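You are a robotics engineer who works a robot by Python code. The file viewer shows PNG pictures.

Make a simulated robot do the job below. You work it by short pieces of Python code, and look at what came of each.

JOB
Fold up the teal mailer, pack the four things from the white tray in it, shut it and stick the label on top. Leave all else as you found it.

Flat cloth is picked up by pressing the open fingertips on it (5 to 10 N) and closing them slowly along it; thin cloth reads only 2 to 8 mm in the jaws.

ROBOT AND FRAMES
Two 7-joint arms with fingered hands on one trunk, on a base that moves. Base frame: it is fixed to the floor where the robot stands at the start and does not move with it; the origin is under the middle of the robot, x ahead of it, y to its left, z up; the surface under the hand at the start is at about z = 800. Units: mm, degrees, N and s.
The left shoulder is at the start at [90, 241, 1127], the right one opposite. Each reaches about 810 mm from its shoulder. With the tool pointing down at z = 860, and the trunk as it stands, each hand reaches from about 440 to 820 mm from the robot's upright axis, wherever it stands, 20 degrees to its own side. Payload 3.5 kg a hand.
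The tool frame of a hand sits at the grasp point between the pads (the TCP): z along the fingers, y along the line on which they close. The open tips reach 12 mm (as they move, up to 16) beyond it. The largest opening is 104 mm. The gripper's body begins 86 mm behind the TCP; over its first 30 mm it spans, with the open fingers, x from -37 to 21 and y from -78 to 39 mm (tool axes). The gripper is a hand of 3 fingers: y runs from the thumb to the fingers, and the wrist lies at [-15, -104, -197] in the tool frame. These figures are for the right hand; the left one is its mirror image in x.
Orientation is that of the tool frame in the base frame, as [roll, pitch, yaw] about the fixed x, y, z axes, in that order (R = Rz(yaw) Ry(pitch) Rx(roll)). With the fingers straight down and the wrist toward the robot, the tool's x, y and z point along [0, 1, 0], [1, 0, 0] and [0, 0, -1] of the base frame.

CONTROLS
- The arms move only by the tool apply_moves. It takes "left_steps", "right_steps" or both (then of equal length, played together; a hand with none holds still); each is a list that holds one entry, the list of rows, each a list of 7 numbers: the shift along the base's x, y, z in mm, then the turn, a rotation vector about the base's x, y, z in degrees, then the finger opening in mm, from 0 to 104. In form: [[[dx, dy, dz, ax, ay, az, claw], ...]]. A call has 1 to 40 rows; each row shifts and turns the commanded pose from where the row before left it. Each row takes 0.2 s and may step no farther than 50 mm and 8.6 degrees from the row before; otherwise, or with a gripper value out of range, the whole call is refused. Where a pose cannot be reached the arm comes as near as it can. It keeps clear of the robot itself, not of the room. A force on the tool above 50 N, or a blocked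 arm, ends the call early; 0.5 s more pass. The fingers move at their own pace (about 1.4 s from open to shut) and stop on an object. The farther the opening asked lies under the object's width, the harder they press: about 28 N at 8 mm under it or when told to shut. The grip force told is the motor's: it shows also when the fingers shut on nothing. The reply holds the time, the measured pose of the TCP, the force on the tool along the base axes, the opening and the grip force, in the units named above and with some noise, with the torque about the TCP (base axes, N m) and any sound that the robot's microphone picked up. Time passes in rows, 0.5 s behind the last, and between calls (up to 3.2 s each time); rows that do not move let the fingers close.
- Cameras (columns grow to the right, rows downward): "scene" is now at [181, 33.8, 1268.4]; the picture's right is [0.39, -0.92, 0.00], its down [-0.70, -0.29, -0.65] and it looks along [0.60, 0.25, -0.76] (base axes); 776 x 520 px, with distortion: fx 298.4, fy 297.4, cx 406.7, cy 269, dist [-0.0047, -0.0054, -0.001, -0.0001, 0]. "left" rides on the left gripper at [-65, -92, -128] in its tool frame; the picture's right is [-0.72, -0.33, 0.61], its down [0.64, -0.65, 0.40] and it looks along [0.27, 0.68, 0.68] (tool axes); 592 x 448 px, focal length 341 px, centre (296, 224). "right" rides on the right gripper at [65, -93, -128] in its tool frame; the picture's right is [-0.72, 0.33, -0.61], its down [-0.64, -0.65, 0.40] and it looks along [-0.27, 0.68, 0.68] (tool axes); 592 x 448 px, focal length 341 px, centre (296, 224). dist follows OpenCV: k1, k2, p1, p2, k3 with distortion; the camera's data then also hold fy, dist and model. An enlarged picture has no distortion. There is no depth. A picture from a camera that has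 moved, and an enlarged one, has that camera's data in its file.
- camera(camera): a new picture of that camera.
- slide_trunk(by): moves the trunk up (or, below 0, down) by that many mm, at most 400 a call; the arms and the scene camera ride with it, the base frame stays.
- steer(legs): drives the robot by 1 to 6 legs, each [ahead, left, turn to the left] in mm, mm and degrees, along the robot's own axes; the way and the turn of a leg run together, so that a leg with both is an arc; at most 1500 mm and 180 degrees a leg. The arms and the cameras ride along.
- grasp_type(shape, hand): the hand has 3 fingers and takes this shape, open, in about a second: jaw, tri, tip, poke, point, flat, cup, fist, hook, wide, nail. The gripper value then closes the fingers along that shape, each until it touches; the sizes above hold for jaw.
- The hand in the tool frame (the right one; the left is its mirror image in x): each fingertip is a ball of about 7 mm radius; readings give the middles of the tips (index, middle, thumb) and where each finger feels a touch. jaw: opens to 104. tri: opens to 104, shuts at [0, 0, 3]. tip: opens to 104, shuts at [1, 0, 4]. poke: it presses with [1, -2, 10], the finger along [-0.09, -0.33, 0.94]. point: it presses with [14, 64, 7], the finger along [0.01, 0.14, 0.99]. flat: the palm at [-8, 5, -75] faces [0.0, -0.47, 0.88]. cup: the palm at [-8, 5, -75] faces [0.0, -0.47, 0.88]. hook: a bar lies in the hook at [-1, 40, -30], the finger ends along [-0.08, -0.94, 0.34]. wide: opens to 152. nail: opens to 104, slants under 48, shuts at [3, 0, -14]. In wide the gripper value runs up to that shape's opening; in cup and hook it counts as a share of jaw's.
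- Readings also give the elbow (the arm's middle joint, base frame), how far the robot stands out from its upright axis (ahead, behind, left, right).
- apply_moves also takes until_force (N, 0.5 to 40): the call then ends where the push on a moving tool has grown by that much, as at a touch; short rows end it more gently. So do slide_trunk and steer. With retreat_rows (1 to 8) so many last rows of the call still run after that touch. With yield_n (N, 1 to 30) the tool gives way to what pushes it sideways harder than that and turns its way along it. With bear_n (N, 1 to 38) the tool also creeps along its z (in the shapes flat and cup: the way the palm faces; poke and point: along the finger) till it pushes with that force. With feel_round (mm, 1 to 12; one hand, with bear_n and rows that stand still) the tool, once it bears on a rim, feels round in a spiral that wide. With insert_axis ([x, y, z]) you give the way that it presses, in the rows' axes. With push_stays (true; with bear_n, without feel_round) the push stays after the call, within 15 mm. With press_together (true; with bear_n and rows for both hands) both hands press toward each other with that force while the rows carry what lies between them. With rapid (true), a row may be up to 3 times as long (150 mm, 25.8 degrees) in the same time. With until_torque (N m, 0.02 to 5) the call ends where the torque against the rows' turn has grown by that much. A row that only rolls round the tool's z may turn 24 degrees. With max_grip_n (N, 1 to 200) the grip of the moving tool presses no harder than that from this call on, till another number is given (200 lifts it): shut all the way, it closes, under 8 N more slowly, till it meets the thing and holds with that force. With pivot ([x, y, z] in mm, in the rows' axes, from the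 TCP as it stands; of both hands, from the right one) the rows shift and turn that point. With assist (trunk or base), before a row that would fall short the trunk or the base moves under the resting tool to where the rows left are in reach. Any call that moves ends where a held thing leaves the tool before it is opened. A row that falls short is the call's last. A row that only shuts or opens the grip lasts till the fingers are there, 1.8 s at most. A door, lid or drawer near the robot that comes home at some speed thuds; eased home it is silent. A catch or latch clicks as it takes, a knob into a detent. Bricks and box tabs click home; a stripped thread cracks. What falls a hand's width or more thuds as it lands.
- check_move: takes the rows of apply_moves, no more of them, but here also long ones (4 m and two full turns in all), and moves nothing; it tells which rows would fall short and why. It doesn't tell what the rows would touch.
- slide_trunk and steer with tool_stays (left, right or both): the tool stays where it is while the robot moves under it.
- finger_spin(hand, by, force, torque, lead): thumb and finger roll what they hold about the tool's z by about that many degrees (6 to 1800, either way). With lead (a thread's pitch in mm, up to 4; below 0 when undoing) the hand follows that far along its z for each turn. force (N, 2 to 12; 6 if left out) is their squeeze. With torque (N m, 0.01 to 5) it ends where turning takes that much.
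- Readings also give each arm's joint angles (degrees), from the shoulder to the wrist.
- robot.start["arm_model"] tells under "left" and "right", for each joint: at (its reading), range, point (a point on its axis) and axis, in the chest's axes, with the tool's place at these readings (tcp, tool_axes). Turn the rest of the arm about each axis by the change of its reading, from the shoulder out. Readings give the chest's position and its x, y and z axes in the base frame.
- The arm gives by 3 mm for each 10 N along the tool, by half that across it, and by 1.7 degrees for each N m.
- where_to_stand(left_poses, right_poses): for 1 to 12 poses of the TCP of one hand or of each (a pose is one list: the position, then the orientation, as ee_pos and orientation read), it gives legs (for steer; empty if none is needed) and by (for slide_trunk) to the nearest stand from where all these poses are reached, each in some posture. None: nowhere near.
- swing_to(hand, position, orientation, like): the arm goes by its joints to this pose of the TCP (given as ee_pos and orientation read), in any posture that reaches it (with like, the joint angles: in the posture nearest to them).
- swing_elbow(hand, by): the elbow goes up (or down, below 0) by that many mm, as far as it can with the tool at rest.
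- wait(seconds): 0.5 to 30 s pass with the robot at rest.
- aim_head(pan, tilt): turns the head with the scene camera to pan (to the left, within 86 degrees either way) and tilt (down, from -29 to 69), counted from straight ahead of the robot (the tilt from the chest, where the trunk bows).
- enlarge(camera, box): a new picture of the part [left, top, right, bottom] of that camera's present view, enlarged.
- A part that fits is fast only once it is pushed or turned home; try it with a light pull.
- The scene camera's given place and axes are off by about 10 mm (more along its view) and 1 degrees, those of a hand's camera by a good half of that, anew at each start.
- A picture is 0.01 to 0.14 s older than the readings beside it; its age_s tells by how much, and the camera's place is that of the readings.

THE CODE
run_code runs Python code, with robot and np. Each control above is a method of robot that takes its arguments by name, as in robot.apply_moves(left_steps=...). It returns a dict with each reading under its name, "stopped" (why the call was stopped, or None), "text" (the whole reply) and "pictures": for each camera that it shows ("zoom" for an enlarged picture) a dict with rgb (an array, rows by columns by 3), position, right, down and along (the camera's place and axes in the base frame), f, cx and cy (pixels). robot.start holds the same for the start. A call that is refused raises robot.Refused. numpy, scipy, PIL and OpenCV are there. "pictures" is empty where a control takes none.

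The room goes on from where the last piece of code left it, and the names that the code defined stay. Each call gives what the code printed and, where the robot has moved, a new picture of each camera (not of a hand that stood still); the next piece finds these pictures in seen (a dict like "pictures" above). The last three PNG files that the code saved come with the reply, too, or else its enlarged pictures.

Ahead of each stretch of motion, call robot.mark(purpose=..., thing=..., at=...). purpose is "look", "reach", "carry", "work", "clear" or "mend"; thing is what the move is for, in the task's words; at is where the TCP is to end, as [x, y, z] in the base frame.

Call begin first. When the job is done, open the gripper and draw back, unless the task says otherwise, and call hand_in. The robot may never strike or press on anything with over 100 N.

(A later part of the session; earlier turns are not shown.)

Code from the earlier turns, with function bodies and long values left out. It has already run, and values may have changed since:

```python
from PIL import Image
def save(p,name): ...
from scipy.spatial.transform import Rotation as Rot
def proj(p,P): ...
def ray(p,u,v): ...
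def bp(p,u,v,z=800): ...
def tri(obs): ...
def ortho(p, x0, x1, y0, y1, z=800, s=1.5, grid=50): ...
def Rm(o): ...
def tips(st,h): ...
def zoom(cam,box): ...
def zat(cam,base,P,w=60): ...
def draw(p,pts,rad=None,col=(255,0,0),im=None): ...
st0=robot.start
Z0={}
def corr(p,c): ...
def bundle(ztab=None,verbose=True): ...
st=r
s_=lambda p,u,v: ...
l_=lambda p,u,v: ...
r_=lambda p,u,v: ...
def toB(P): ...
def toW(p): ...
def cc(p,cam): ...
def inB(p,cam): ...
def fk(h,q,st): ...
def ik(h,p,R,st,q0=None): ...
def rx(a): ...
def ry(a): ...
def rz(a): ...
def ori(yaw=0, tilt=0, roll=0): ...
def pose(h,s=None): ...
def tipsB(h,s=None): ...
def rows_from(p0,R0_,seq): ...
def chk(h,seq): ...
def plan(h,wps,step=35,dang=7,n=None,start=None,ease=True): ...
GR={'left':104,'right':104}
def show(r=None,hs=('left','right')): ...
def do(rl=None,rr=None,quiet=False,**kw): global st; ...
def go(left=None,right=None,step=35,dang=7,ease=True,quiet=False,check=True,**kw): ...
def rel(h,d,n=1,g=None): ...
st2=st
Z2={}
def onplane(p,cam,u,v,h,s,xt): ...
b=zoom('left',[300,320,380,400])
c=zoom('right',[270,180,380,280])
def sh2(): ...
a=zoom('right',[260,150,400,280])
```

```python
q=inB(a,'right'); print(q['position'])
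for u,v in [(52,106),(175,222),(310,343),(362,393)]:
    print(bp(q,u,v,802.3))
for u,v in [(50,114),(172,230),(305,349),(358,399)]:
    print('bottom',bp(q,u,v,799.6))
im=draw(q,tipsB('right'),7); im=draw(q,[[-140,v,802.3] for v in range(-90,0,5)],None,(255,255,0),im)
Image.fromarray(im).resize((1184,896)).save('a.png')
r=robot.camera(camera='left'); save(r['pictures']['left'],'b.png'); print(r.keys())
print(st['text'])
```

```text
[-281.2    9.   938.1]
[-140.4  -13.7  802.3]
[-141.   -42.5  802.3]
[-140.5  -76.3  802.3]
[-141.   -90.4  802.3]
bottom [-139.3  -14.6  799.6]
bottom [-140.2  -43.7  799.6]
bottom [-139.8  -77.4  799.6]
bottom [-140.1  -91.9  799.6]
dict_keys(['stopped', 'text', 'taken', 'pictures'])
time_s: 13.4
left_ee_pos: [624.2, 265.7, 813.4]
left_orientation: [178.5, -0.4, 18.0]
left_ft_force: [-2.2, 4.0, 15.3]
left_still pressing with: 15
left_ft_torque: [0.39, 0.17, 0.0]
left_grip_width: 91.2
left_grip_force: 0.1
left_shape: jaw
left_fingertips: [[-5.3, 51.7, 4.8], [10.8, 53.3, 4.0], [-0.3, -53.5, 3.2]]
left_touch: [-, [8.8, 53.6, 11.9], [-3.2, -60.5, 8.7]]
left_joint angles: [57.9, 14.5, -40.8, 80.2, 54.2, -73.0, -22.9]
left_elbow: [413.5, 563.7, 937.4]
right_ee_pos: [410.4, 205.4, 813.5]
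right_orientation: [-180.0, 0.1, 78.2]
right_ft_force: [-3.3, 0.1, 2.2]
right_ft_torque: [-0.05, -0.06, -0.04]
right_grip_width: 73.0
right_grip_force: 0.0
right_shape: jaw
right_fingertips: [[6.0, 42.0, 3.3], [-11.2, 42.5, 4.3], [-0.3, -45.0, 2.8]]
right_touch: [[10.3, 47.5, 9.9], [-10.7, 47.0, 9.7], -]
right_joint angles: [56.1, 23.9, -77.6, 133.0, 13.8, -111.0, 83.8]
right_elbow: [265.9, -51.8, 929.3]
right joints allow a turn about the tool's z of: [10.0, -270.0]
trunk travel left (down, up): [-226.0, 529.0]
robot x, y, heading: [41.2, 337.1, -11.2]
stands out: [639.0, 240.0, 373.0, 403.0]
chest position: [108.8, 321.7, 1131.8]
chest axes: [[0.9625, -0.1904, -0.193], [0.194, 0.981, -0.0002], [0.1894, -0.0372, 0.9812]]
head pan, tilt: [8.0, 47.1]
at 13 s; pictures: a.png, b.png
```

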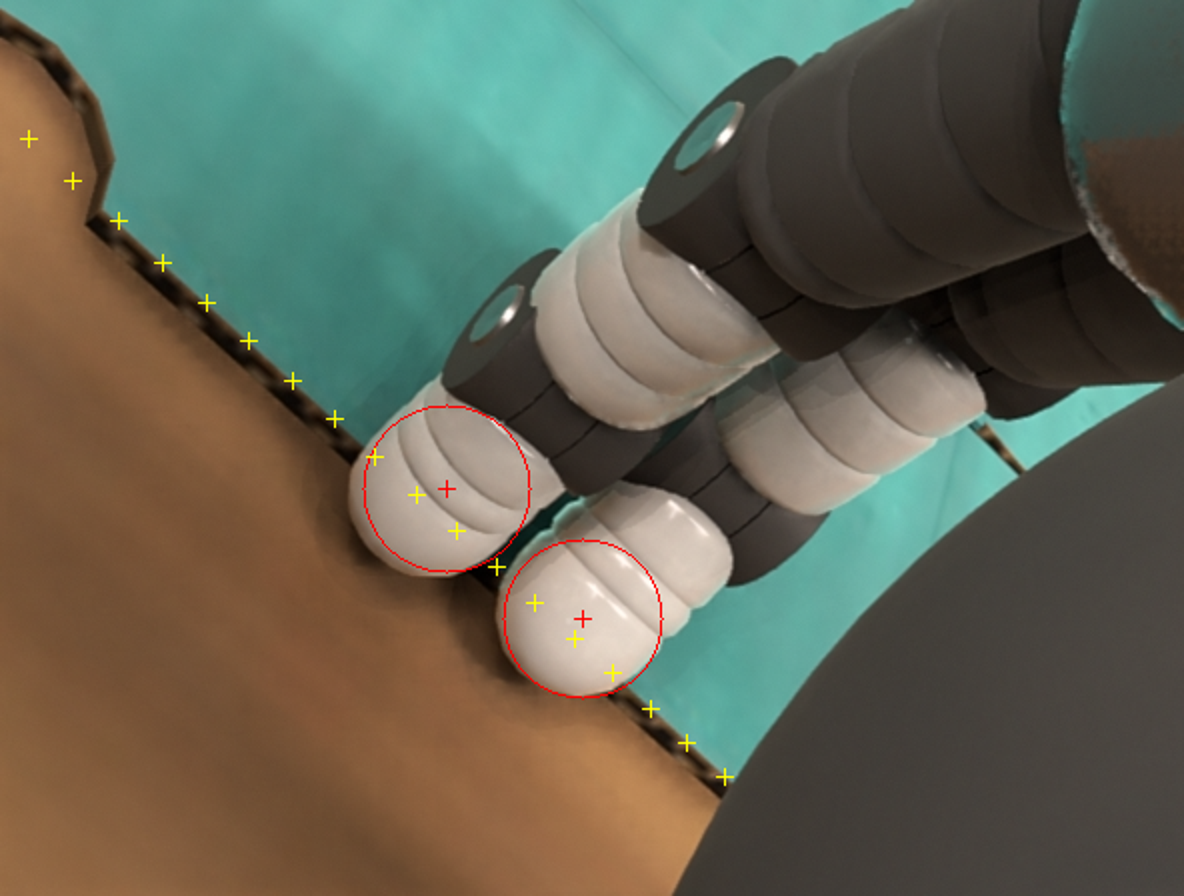

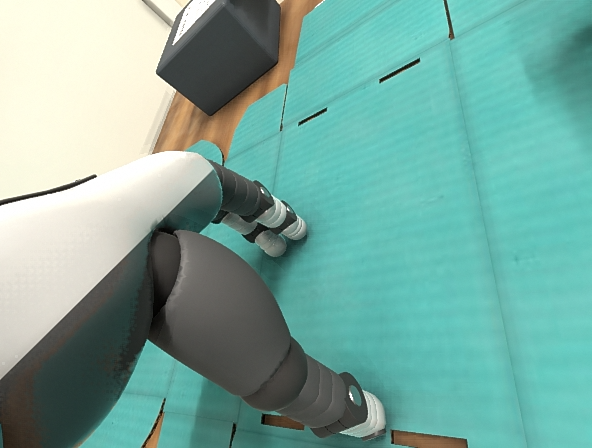

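```python
robot.mark(purpose='mend',thing='front wall of the mailer',at=toW([-194,-54,811]).tolist())
do(rr=rel('right',[-8,0,-1.5],2)+rel('right',[0,0,0],3),bear_n=3); sh2()
robot.mark(purpose='work',thing='front wall of the mailer',at=toW([-188,-54,811]).tolist())
do(rr=rel('right',[7,0,0],5),bear_n=3); sh2()
a=zoom('right',[260,150,400,280]); save(a,'a.png')
```

```text
right tcp [-192.9  -53.6  812.7] z [0.01, 0.0, -1.0] y [1.0, 0.0, 0.01] F [1.2 1.2 4.1] w 74.0 g 0.1 tips [[-148.2, -48.0, 808.1], [-146.1, -64.8, 809.2], [-238.6, -53.6, 809.3]]
  > left_mean force: [-1.5, 4.22, 15.78]
  > left_still pressing with: 15
  > left_touch: [-, [8.5, 52.8, 12.7], [-3.1, -59.4, 10.0]]
  > right_mean force: [0.89, -0.51, 2.48]
  > right_touch: [-, [-9.2, 45.8, 11.9], -]
  > right joints allow a turn about the tool's z of: [0.0, -270.0]
tipsT [[5.5, 44.7, 4.8], [-11.3, 46.8, 3.7], [0.1, -45.7, 3.2]] [[-5.3, 51.7, 4.8], [10.7, 51.7, 3.7], [-0.3, -53.5, 3.2]]
right tcp [-187.6  -53.7  811.7] z [0.0, 0.0, -1.0] y [1.0, 0.0, 0.0] F [-2.8 -0.8  3.7] w 71.8 g 0.0 tips [[-145.2, -47.8, 808.2], [-144.6, -63.9, 807.4], [-233.3, -53.6, 808.3]]
  > left_still pressing with: 15
  > left_touch: [-, [8.0, 52.5, 11.2], [-3.1, -59.8, 8.7]]
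  > right_touch: [[3.6, 46.6, 8.2], [-10.4, 43.5, 10.5], -]
  > right joints allow a turn about the tool's z of: [10.0, -270.0]
tipsT [[5.9, 42.4, 3.7], [-10.2, 43.0, 4.4], [0.1, -45.7, 3.2]] [[-5.3, 51.7, 4.8], [10.7, 51.7, 3.7], [-0.3, -53.5, 3.2]]
at 16 s; pictures: scene, a.png
```

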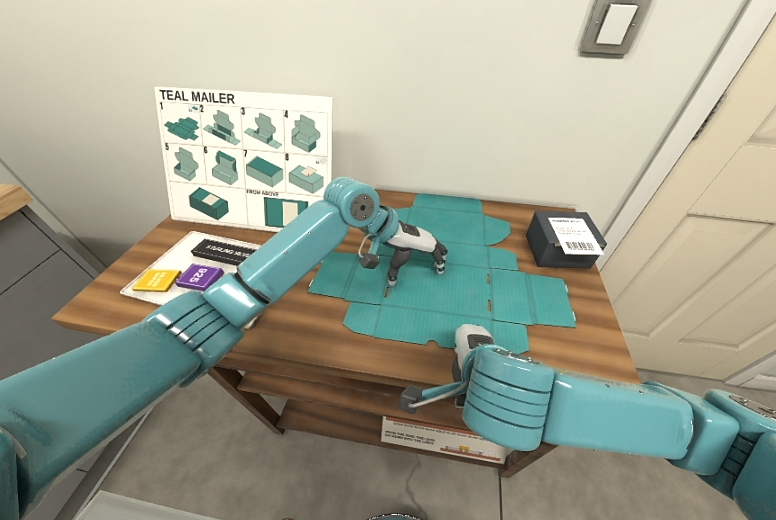

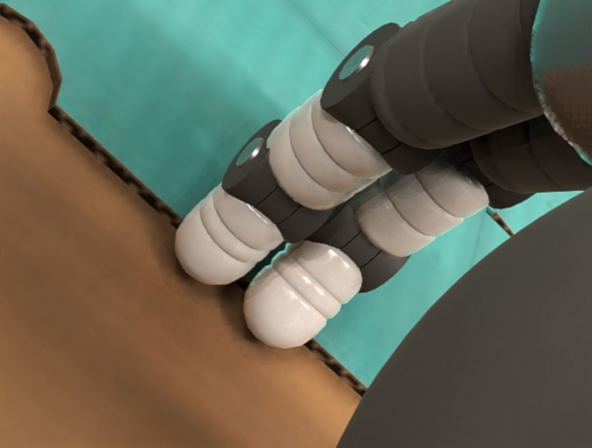

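```python
def arcrows(h,e0,axis,angs,extra=None,g=None):
    # translate the tool as the point e0 (from the hinge) moves about axis; extra: list of added offsets
    out=[];prev=np.zeros(3)
    for i,an in enumerate(angs):
        d=Rot.from_rotvec(np.array(axis,float)*np.radians(an)).apply(e0)-np.array(e0)
        if extra is not None: d=d+np.array(extra[i])
        out+=rel(h,d-prev,1,g); prev=d
    return out
do(rr=rel('right',[3,0,0],2)+rel('right',[0,0,0],1)); sh2()
do(rr=arcrows('right',[-72,0,0],[0,1,0],[1.5,3,5,8,11,15])+rel('right',[0,0,0],2)); sh2()
a=zoom('right',[220,110,420,280]); save(a,'a.png')
```

```text
right tcp [-185.1  -54.4  812. ] z [0.0, 0.0, -1.0] y [1.0, 0.0, 0.0] F [-7.3 -0.2  5.2] w 74.3 g 0.0 tips [[-142.9, -49.6, 807.3], [-142.7, -65.0, 808.0], [-230.8, -54.4, 808.6]]
  > left_still pressing with: 15
  > left_touch: [-, [8.2, 54.0, 12.1], [-2.9, -59.7, 8.6]]
  > right_touch: [[8.3, 47.2, 10.4], [-11.1, 46.7, 9.8], -]
  > right joints allow a turn about the tool's z of: [10.0, -270.0]
tipsT [[4.7, 42.2, 4.9], [-10.7, 42.4, 4.1], [0.1, -45.7, 3.2]] [[-5.3, 51.7, 4.8], [10.7, 51.7, 3.7], [1.3, -51.4, 3.5]]
right tcp [-179.7  -53.7  828.5] z [-0.0, -0.0, -1.0] y [1.0, 0.0, -0.0] F [ 0.9  0.9 -0.2] w 74.9 g 0.1 tips [[-135.6, -47.5, 824.6], [-134.4, -64.1, 825.0], [-225.4, -53.7, 825.5]]
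  > left_mean force: [0.24, -0.05, 14.7]
  > left_still pressing with: 15
  > left_touch: [[-10.3, 51.7, 11.8], -, [-1.5, -59.5, 9.5]]
  > right_mean force: [-0.18, -0.1, 0.18]
  > right joints allow a turn about the tool's z of: [0.0, -270.0]
tipsT [[6.1, 44.1, 3.7], [-10.5, 45.3, 3.3], [0.1, -45.7, 3.2]] [[-6.4, 47.2, 5.9], [10.7, 49.4, 3.8], [0.7, -53.4, 2.3]]
at 20 s; pictures: scene, right, a.png
```

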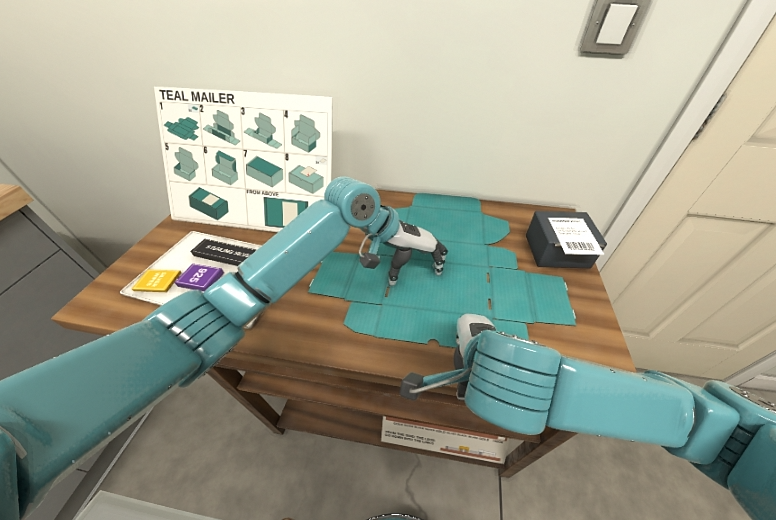

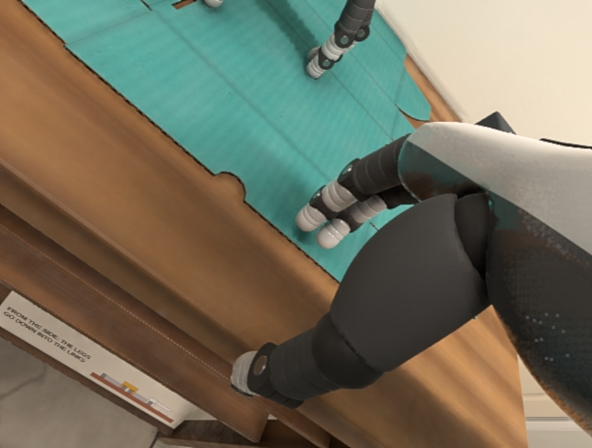

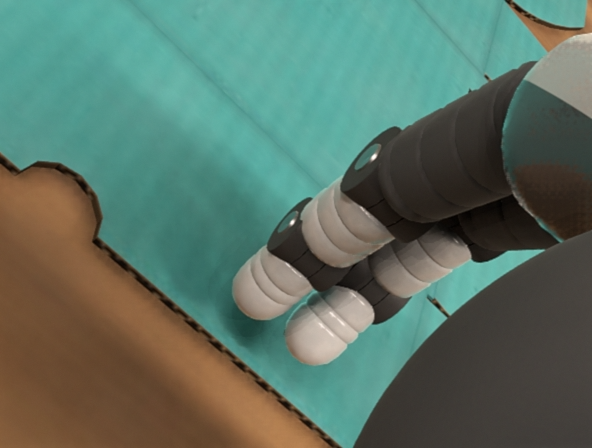

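```python
q=inB(a,'right')
for u,v in [(95,238),(190,315),(260,378),(335,443)]: print(bp(q,u,v,802.0))
zz=zoom('scene',[300,240,590,380])
Image.fromarray(ortho(inB(zz,'scene'),-170,110,-290,290,z=802,s=2.0,grid=20)).save('a.png')
lp=robot.camera(camera='left')['pictures']['left']
Image.fromarray(ortho(inB(lp,'left'),-170,110,-200,200,z=802,s=2.5,grid=20)).save('b.png')
Image.fromarray(ortho(inB(seen['right'],'right'),-170,110,-200,200,z=802,s=2.5,grid=20)).save('c.png')
```

```text
[-136.8  -14.7  802. ]
[-135.2  -43.4  802. ]
[-135.5  -66.9  802. ]
[-135.1  -93.5  802. ]
at 20 s; pictures: a.png, b.png, c.png
```

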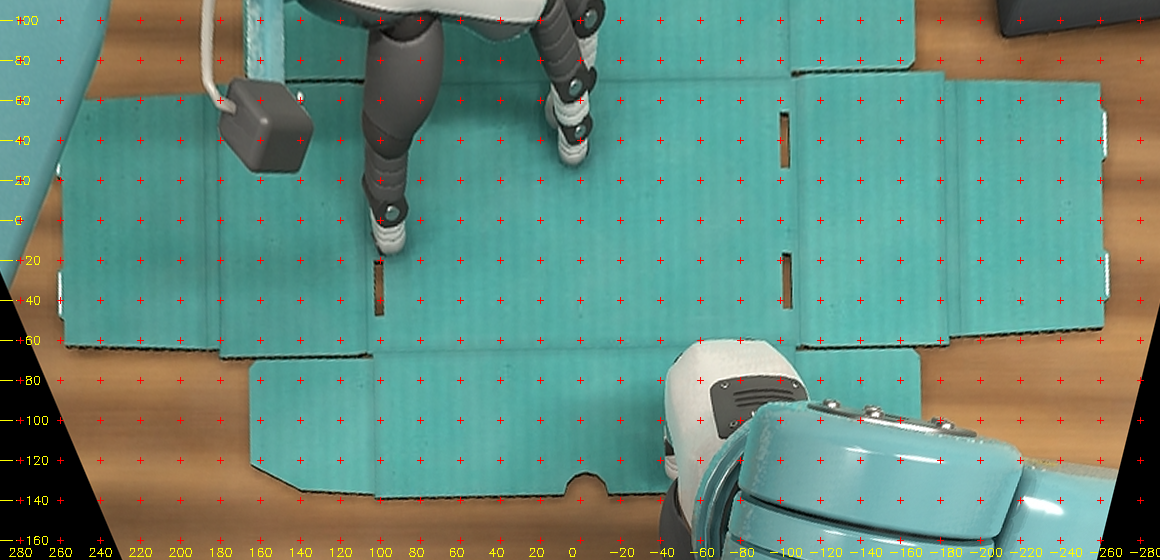

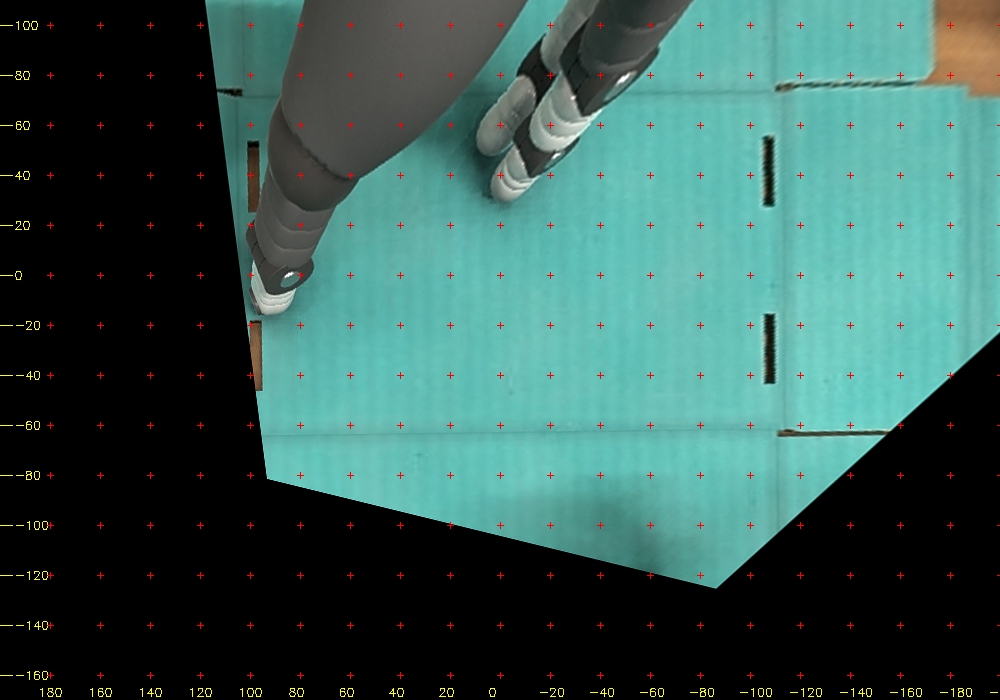

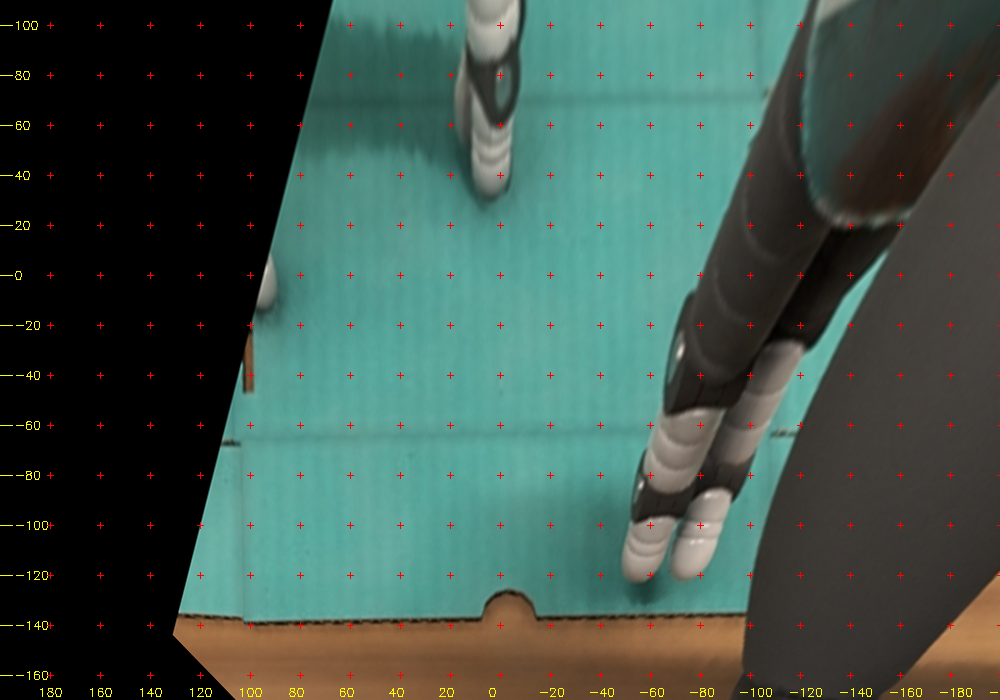

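```python
robot.mark(purpose='reach',thing='front wall of the mailer',at=toW([-135,-50,812]).tolist())
st=robot.grasp_type(shape='nail',hand='right'); GR['right']=104; show(hs=['right']); sh2()
go(right=[([-138,-50,826],ori(0,8),30)],step=15); sh2()
a=zoom('right',[200,200,400,380]); 
lp=robot.camera(camera='scene')['pictures']['scene']
b=zat('scene',lp,toW([-140,-50,830]),45)
Image.fromarray(draw(inB(a,'right'),tipsB('right'),7)).save('a.png'); Image.fromarray(draw(inB(b,'scene'),tipsB('right'),7)).save('b.png')
```

```text
right tcp [-179.6  -53.8  828.6] z [-0.0, 0.0, -1.0] y [1.0, -0.0, -0.0] F [-0.3 -0.2 -0.3] w 97.7 g 0.0 tips [[-120.3, -52.6, 827.0], [-184.3, -63.6, 873.4], [-238.8, -53.1, 828.1]]
  > left_still pressing with: 15
  > left_touch: [-, [7.3, 49.0, 11.4], [-1.7, -60.5, 9.3]]
tipsT [[1.3, 59.3, 1.5], [-9.7, -4.8, -44.8], [0.7, -59.2, 0.6]] [[-6.5, 47.7, 5.6], [10.4, 49.3, 3.0], [0.8, -54.0, 2.8]]
right tcp [-138.6  -51.7  826.4] z [0.14, 0.0, -0.99] y [0.99, 0.0, 0.14] F [-0.1 -0.  -0.5] w 37.2 g 0.0 tips [[-117.0, -50.5, 843.4], [-149.3, -60.8, 873.0], [-166.0, -50.9, 837.9]]
  > left_still pressing with: 15
  > left_touch: [-, [6.5, 52.2, 11.5], [-2.0, -61.1, 8.4]]
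  > right joints allow a turn about the tool's z of: [10.0, -270.0]
tipsT [[1.2, 23.7, -13.9], [-8.9, -4.2, -47.7], [0.9, -25.6, -15.2]] [[-6.6, 50.9, 3.6], [10.8, 50.1, 3.8], [0.8, -54.0, 2.8]]
at 23 s; pictures: scene, right, a.png, b.png
```

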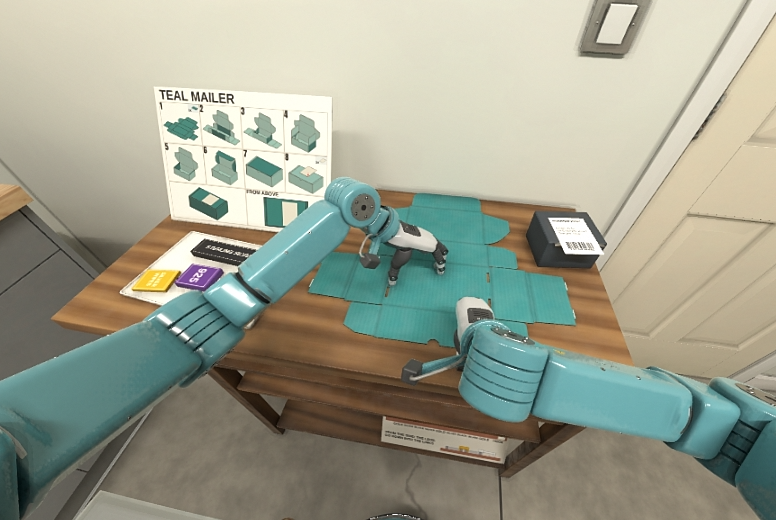

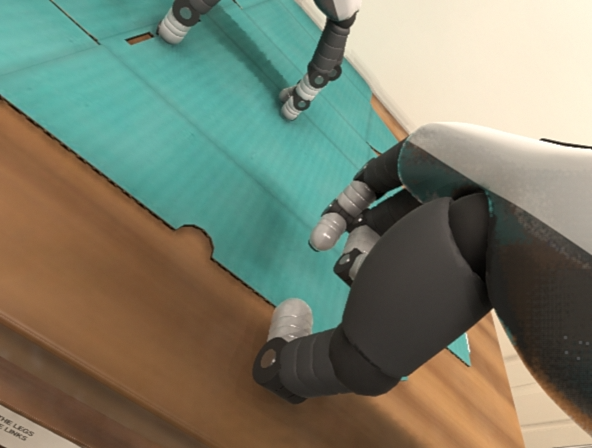

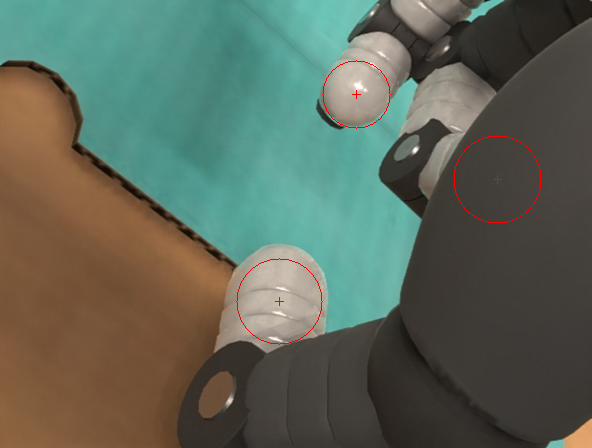

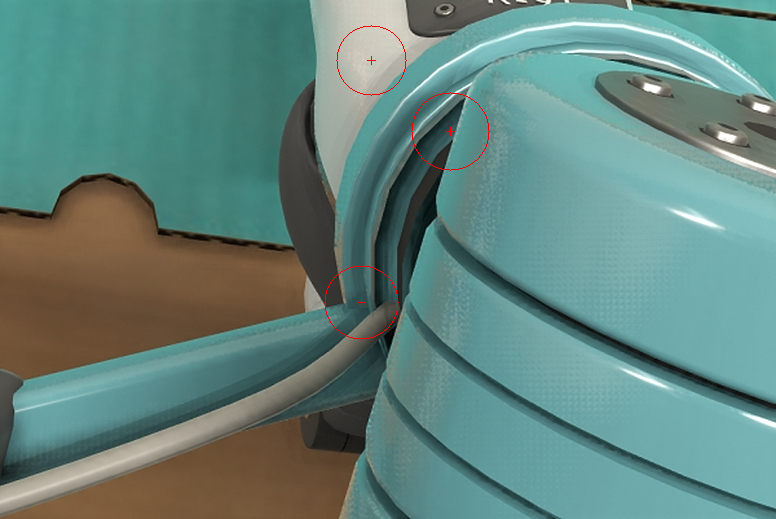

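```python
print('thIP',onplane(a,'right',216,395,'right',st,10.5),'thtip end',onplane(a,'right',282,245,'right',st,0.9))
print('DIP',onplane(a,'right',368,20,'right',st,8.5),'inail',onplane(a,'right',325,118,'right',st,5))
print(st['text'])
c=zoom('right',[295,215,355,265]); Image.fromarray(draw(inB(c,'right'),tipsB('right'),7)).save('a.png')
lp=robot.camera(camera='left')['pictures']['left']; print(proj(cc(lp,'left'),tips(st,'right')))
```

```text
thIP [ 10.5 -49.1 -25.9] thtip end [  0.9 -12.5  -8.9]
DIP [  8.5  35.9 -20. ] inail [  5.   14.  -12.8]
time_s: 23.2
left_ee_pos: [624.3, 263.0, 814.2]
left_orientation: [178.7, -0.5, 18.2]
left_ft_force: [0.1, -0.9, 14.1]
left_still pressing with: 15
left_ft_torque: [0.56, 0.2, 0.01]
left_grip_width: 89.4
left_grip_force: 0.6
left_shape: jaw
left_fingertips: [[-6.6, 50.9, 3.6], [10.8, 50.1, 3.8], [0.8, -54.0, 2.8]]
left_touch: [-, [6.5, 52.2, 11.5], [-2.0, -61.1, 8.4]]
left_joint angles: [57.9, 14.4, -40.9, 80.3, 53.9, -72.9, -22.7]
left_elbow: [412.5, 565.3, 938.1]
right_ee_pos: [458.7, 198.5, 826.4]
right_orientation: [172.1, -0.2, 78.3]
right_ft_force: [-0.1, 0.0, -0.5]
right_ft_torque: [-0.02, 0.02, -0.02]
right_grip_width: 37.2
right_grip_force: 0.0
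right_shape: nail
right_fingertips: [[1.2, 23.7, -13.9], [-8.9, -4.2, -47.7], [0.9, -25.6, -15.2]]
right_joint angles: [58.6, 24.0, -77.4, 129.0, 7.9, -106.1, 81.2]
right_elbow: [276.6, -58.8, 939.4]
right joints allow a turn about the tool's z of: [10.0, -270.0]
trunk travel left (down, up): [-226.0, 529.0]
robot x, y, heading: [41.2, 337.1, -11.2]
stands out: [639.0, 240.0, 372.0, 401.0]
chest position: [109.4, 321.7, 1131.6]
chest axes: [[0.9624, -0.1903, -0.1938], [0.1941, 0.981, 0.0002], [0.1901, -0.0378, 0.981]]
head pan, tilt: [8.0, 47.1]
[[ 586.3  -28.5]
 [ 732.  -249.3]
 [ 820.5 -134.8]]
at 23 s; pictures: a.png
```

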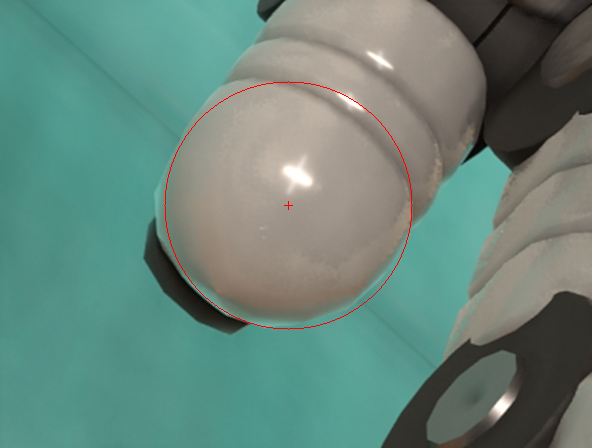

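```python
def tipcmd(h,k,P,R,s=None):
    # TCP position that puts fingertip k (0 index,1 middle,2 thumb) at P
    t=np.array((st if s is None else s)[h+'_fingertips'][k]); return np.array(P,float)-R@t
R=ori(0,6)
go(right=[(tipcmd('right',2,[-148,-50,812],R),R,30)],step=15,quiet=True)
do(rr=rel('right',[0,0,0],5),bear_n=3); sh2()
for i in range(3):
    st=robot.wait(seconds=0.5); print(st['right_fingertips'],st.get('right_touch'),tipsB('right')[2])
a=zoom('right',[200,200,400,380]); Image.fromarray(draw(inB(a,'right'),tipsB('right'),7)).save('a.png')
```

```text
right tcp [-121.7  -50.5  794.9] z [0.1, -0.0, -0.99] y [0.99, 0.0, 0.1] F [-1.1  0.2  3.5] w 30.4 g 0.1 tips [[-101.2, -48.7, 811.2], [-130.7, -60.0, 841.4], [-146.4, -48.0, 808.3]]
  > left_mean force: [0.69, -0.76, 14.3]
  > left_still pressing with: 15
  > left_touch: [-, [6.7, 51.9, 11.6], [-1.9, -61.4, 9.2]]
  > right_mean force: [-0.3, 0.14, 1.02]
  > right_touch: [-, -, [-1.7, -25.2, -8.2]]
  > right joints allow a turn about the tool's z of: [20.0, -260.0]
tipsT [[1.8, 22.1, -14.1], [-9.6, -4.1, -47.2], [2.5, -23.1, -15.9]] [[-6.2, 52.1, 4.2], [10.8, 50.1, 3.8], [1.6, -53.5, 1.7]]
[[1.8, 22.1, -14.1], [-9.6, -4.1, -47.2], [2.9, -22.5, -15.6]] [None, None, [-1.9, -25.3, -8.1]] [-145.5  -47.5  808.3]
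[[1.8, 22.1, -14.1], [-9.6, -4.1, -47.2], [2.9, -22.5, -15.6]] [None, None, [-2.0, -25.0, -8.1]] [-145.4  -47.4  808.4]
[[1.8, 22.1, -14.1], [-9.6, -4.1, -47.2], [2.9, -22.5, -15.6]] [None, None, [-2.1, -25.0, -7.0]] [-145.3  -47.4  808.5]
at 27 s; pictures: scene, right, a.png
```

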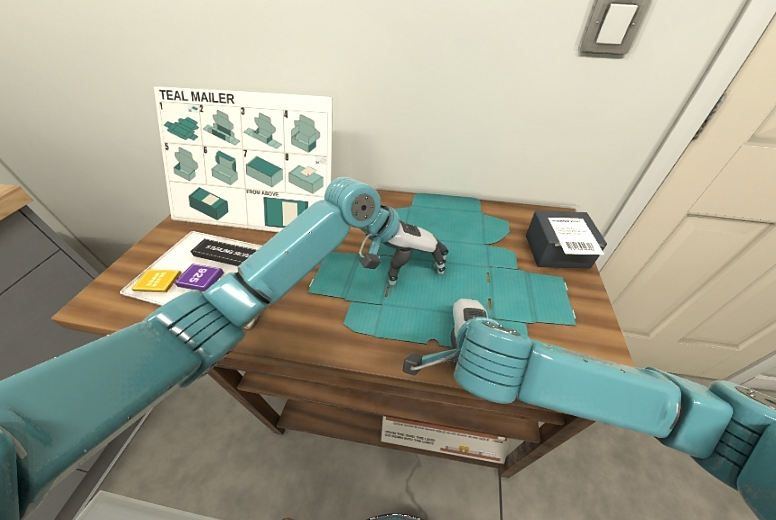

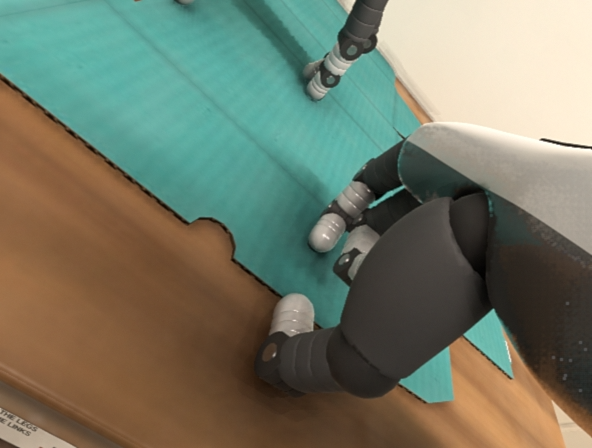

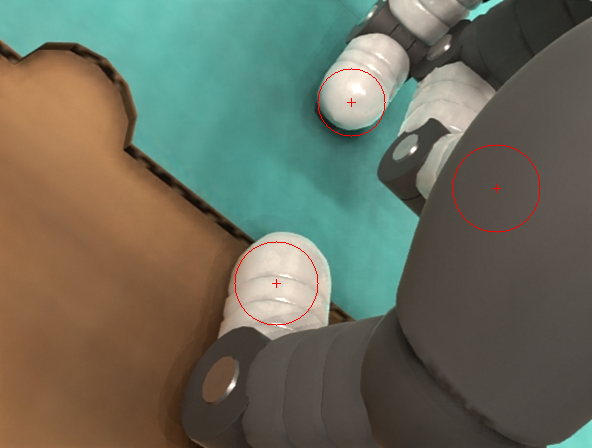

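```python
robot.mark(purpose='work',thing='front wall of the mailer',at=toW([-111,-50,795]).tolist())
do(rr=rel('right',[10,0,0],6)+rel('right',[0,0,0],2),bear_n=3); sh2()
a=zoom('right',[200,200,400,380]); q=inB(a,'right')
im=draw(q,tipsB('right'),7); im=draw(q,[[-135.5,v,802] for v in range(-90,0,5)],None,(255,255,0),im)
Image.fromarray(im).resize((1184,896)).save('a.png')
```

```text
right tcp [-114.8  -50.1  796.3] z [0.1, -0.0, -0.99] y [0.99, 0.0, 0.1] F [-9.  -0.9  0.9] w 31.6 g 0.1 tips [[-94.2, -48.2, 812.6], [-123.7, -59.5, 842.9], [-140.6, -49.2, 807.7]]
  > left_mean force: [1.49, -0.6, 15.16]
  > left_still pressing with: 15
  > left_touch: [-, [6.9, 52.4, 12.5], [-1.6, -60.9, 8.6]]
  > right_mean force: [-9.02, 0.04, 1.64]
  > right_touch: [-, -, [-1.7, -21.5, -6.8]]
  > right joints allow a turn about the tool's z of: [20.0, -250.0]
tipsT [[1.8, 22.1, -14.1], [-9.6, -4.1, -47.2], [0.9, -24.5, -14.0]] [[-6.2, 52.1, 4.2], [10.8, 51.5, 4.9], [1.5, -55.1, 1.4]]
at 29 s; pictures: scene, right, a.png
```

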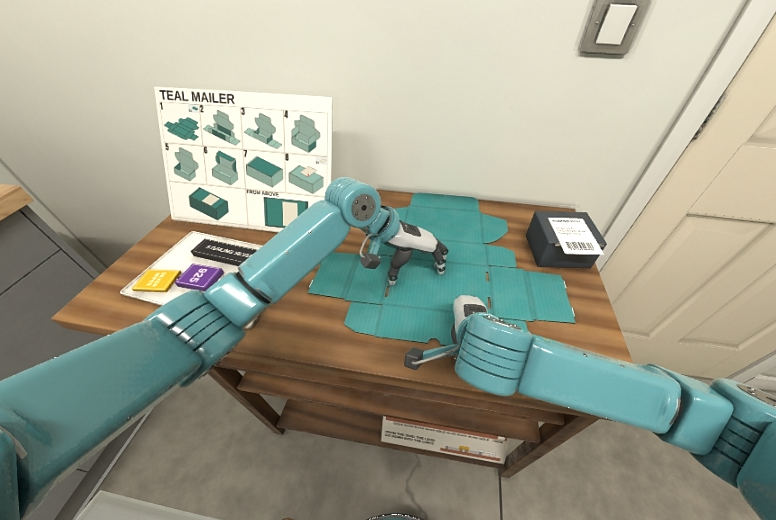

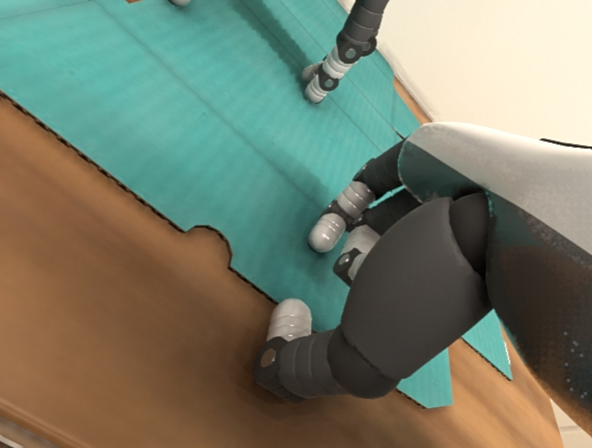

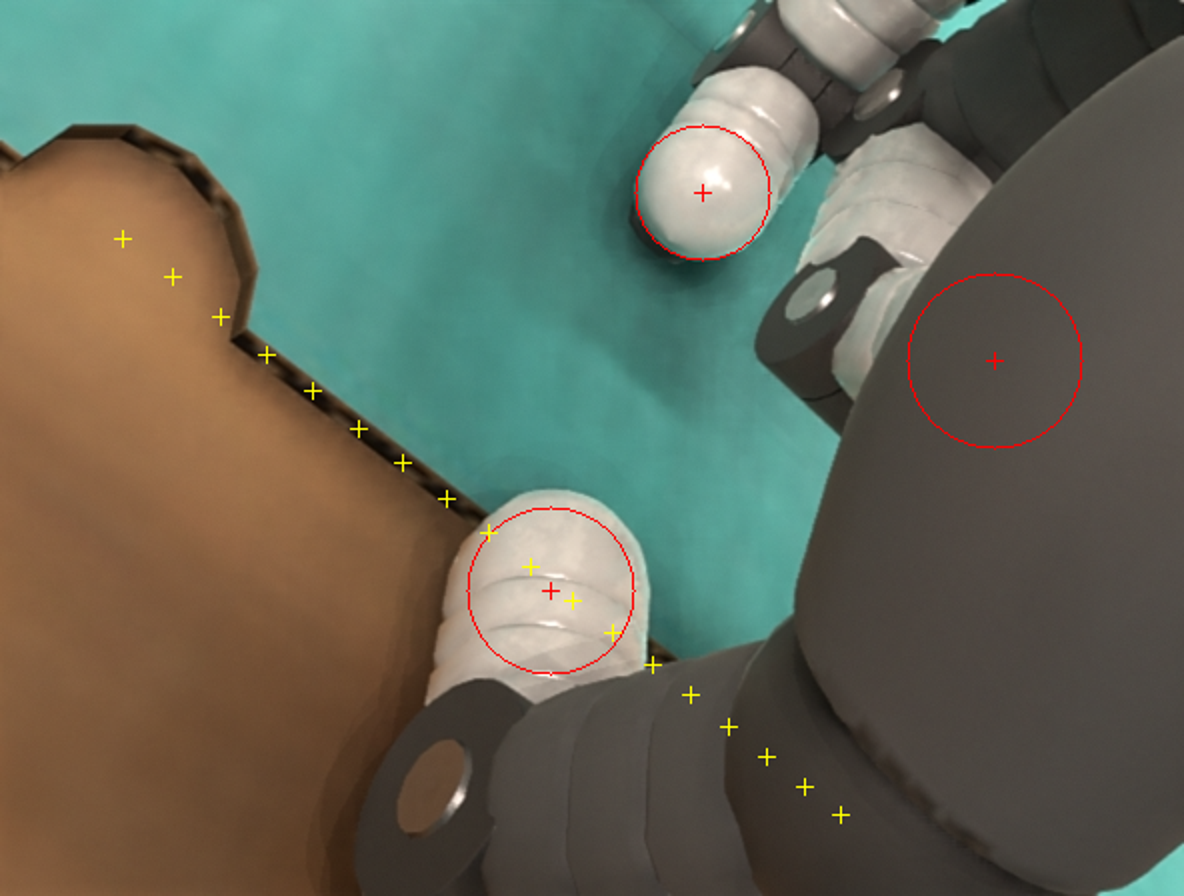

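```python
do(rr=arcrows('right',[-72,0,0],[0,1,0],[1.5,3,5,8])+rel('right',[0,0,0],2)); sh2()
a=zoom('right',[150,170,400,380]); q=inB(a,'right')
im=draw(q,tipsB('right'),7); im=draw(q,[[-135.5,v,802] for v in range(-90,0,5)],None,(255,255,0),im)
Image.fromarray(im).resize((1184,896)).save('a.png')
```

```text
right tcp [-115.4  -50.2  805.1] z [0.1, -0.0, -0.99] y [0.99, 0.0, 0.1] F [-11.4  -2.4  -0.9] w 30.7 g 0.0 tips [[-94.8, -48.3, 821.4], [-124.3, -59.6, 851.7], [-140.7, -48.1, 818.1]]
  > left_mean force: [1.78, -0.93, 14.77]
  > left_still pressing with: 15
  > left_touch: [-, [6.8, 52.1, 11.9], [-2.4, -61.1, 9.3]]
  > right_mean force: [-11.9, -0.15, -0.83]
  > right_touch: [-, -, [-2.5, -18.7, -6.3]]
  > right joints allow a turn about the tool's z of: [20.0, -250.0]
tipsT [[1.8, 22.1, -14.1], [-9.6, -4.1, -47.2], [2.1, -23.9, -15.6]] [[-6.2, 52.1, 4.2], [10.8, 51.5, 4.9], [1.5, -55.1, 1.4]]
at 31 s; pictures: scene, right, a.png
```

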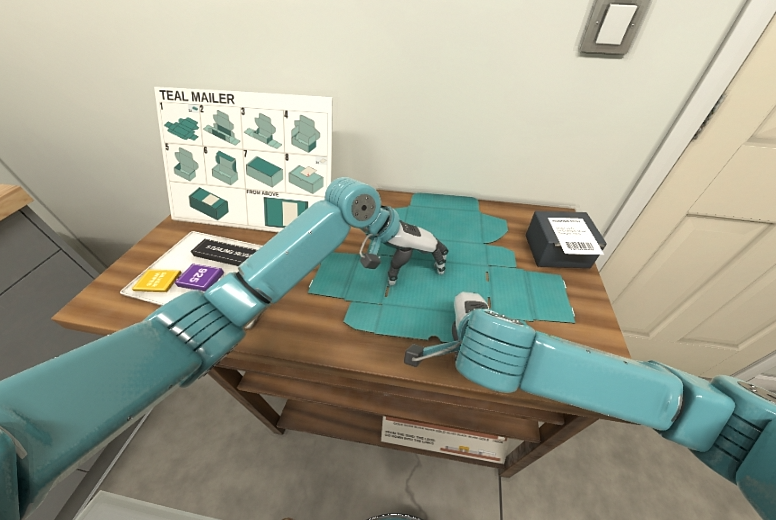

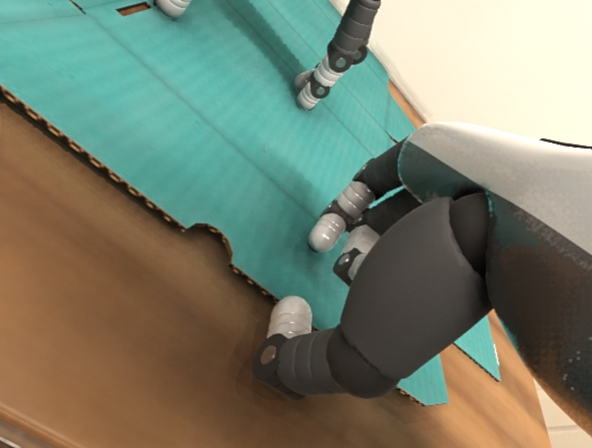

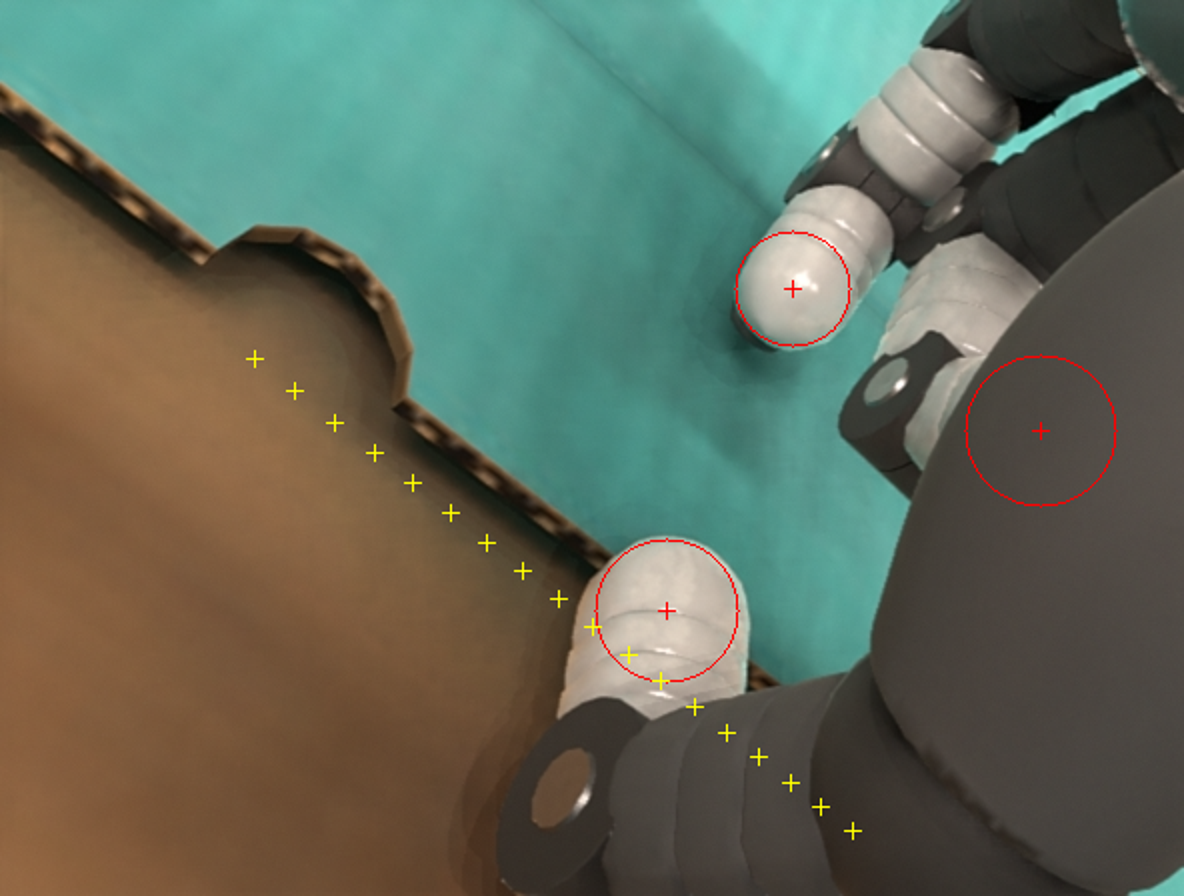

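```python
angs=[5,11,18,25,32,39,46]
e0=Rot.from_rotvec([0,np.radians(8),0]).apply([-72.5,0,0])
ex=[np.array([3.3*np.cos(t)+0.8*np.sin(t),0,-3.3*np.sin(t)+0.8*np.cos(t)])-np.array([4.5,0,0]) for t in np.radians(np.array(angs)+8)]
robot.mark(purpose='work',thing='front wall of the mailer',at=toW([-88,-50,852]).tolist())
do(rr=arcrows('right',e0,[0,1,0],angs,ex)+rel('right',[0,0,0],3)); sh2()
a=zoom('right',[100,130,400,380]); save(a,'a.png')
b=zoom('scene',[310,260,540,370]); save(b,'b.png')
```

```text
right tcp [-82.2 -49.3 853.5] z [0.1, -0.0, -0.99] y [0.99, -0.0, 0.1] F [0.3 0.8 0.7] w 30.1 g 0.0 tips [[-61.6, -47.5, 869.8], [-91.1, -58.7, 900.1], [-106.7, -47.0, 865.9]]
  > left_mean force: [0.65, -1.01, 14.94]
  > left_still pressing with: 15
  > left_touch: [-, [8.0, 51.9, 12.3], [-2.0, -62.2, 10.3]]
  > right_mean force: [-0.11, -0.13, -0.12]
  > right joints allow a turn about the tool's z of: [20.0, -240.0]
tipsT [[1.8, 22.1, -14.1], [-9.6, -4.1, -47.2], [2.2, -23.1, -14.9]] [[-6.2, 52.1, 4.2], [10.8, 51.5, 4.9], [0.7, -55.8, 1.9]]
at 33 s; pictures: scene, right, a.png, b.png
```

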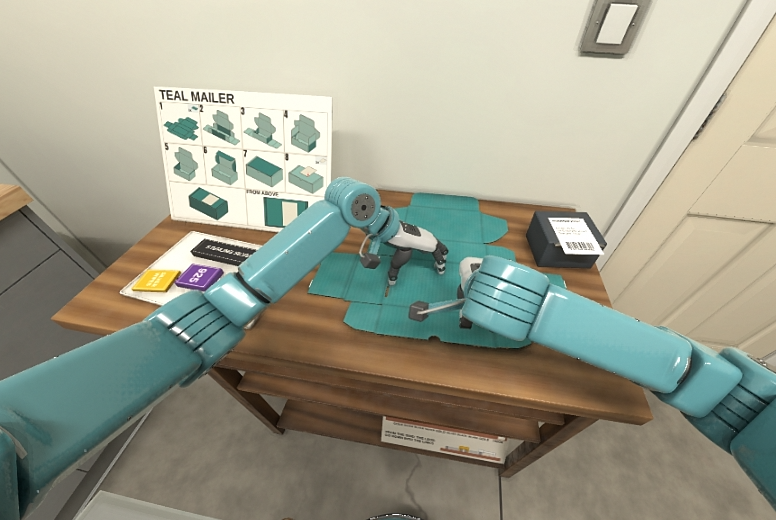

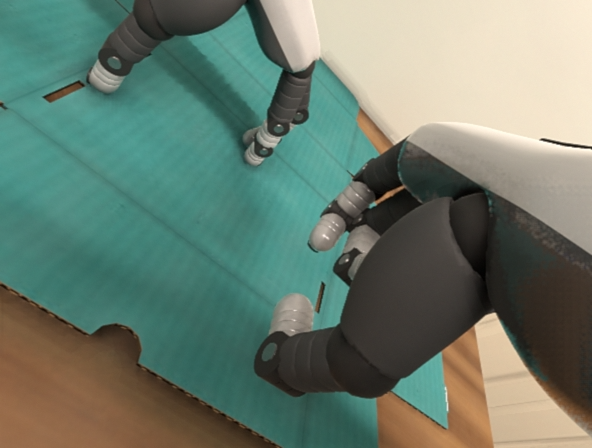

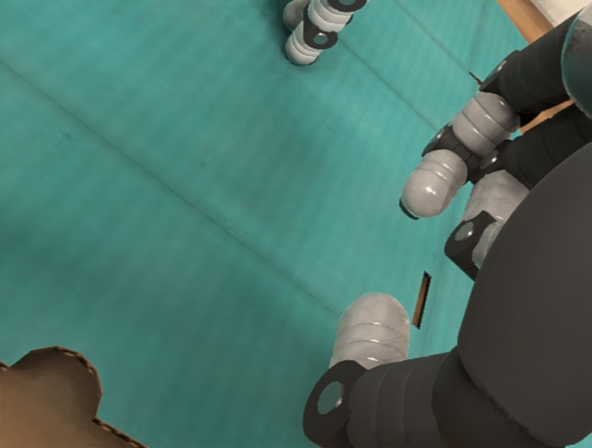

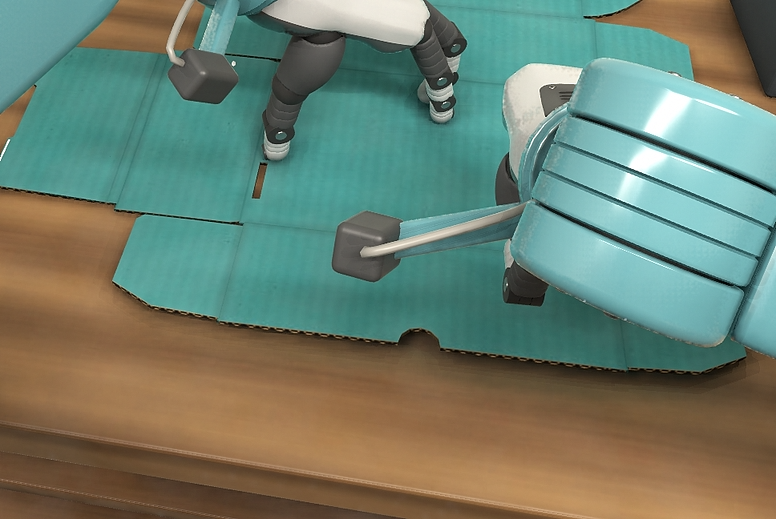

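```python
def triB(*obs):
    return tri([(inB(p,c),u,v) for c,p,u,v in obs])
print(triB(r_(seen['right'],90,335),s_(b,398,342)),triB(r_(a,96,417),s_(b,440,348)))
qb=inB(b,'scene')
print('FL',bp(qb,243,223,802),'BL',bp(qb,281,59,802))
zz=zoom('scene',[300,180,590,380])
Image.fromarray(ortho(inB(zz,'scene'),-170,360,-290,290,z=802,s=2.0,grid=20)).save('a.png')
```

```text
(array([-138.7,    6.9,  819.5]), [0.4, 0.4]) (array([-136.8,  -14.8,  816.4]), [0.2, 0.2])
FL [-66.5 103.6 802. ] BL [ 70.7 107.7 802. ]
at 33 s; pictures: a.png
```

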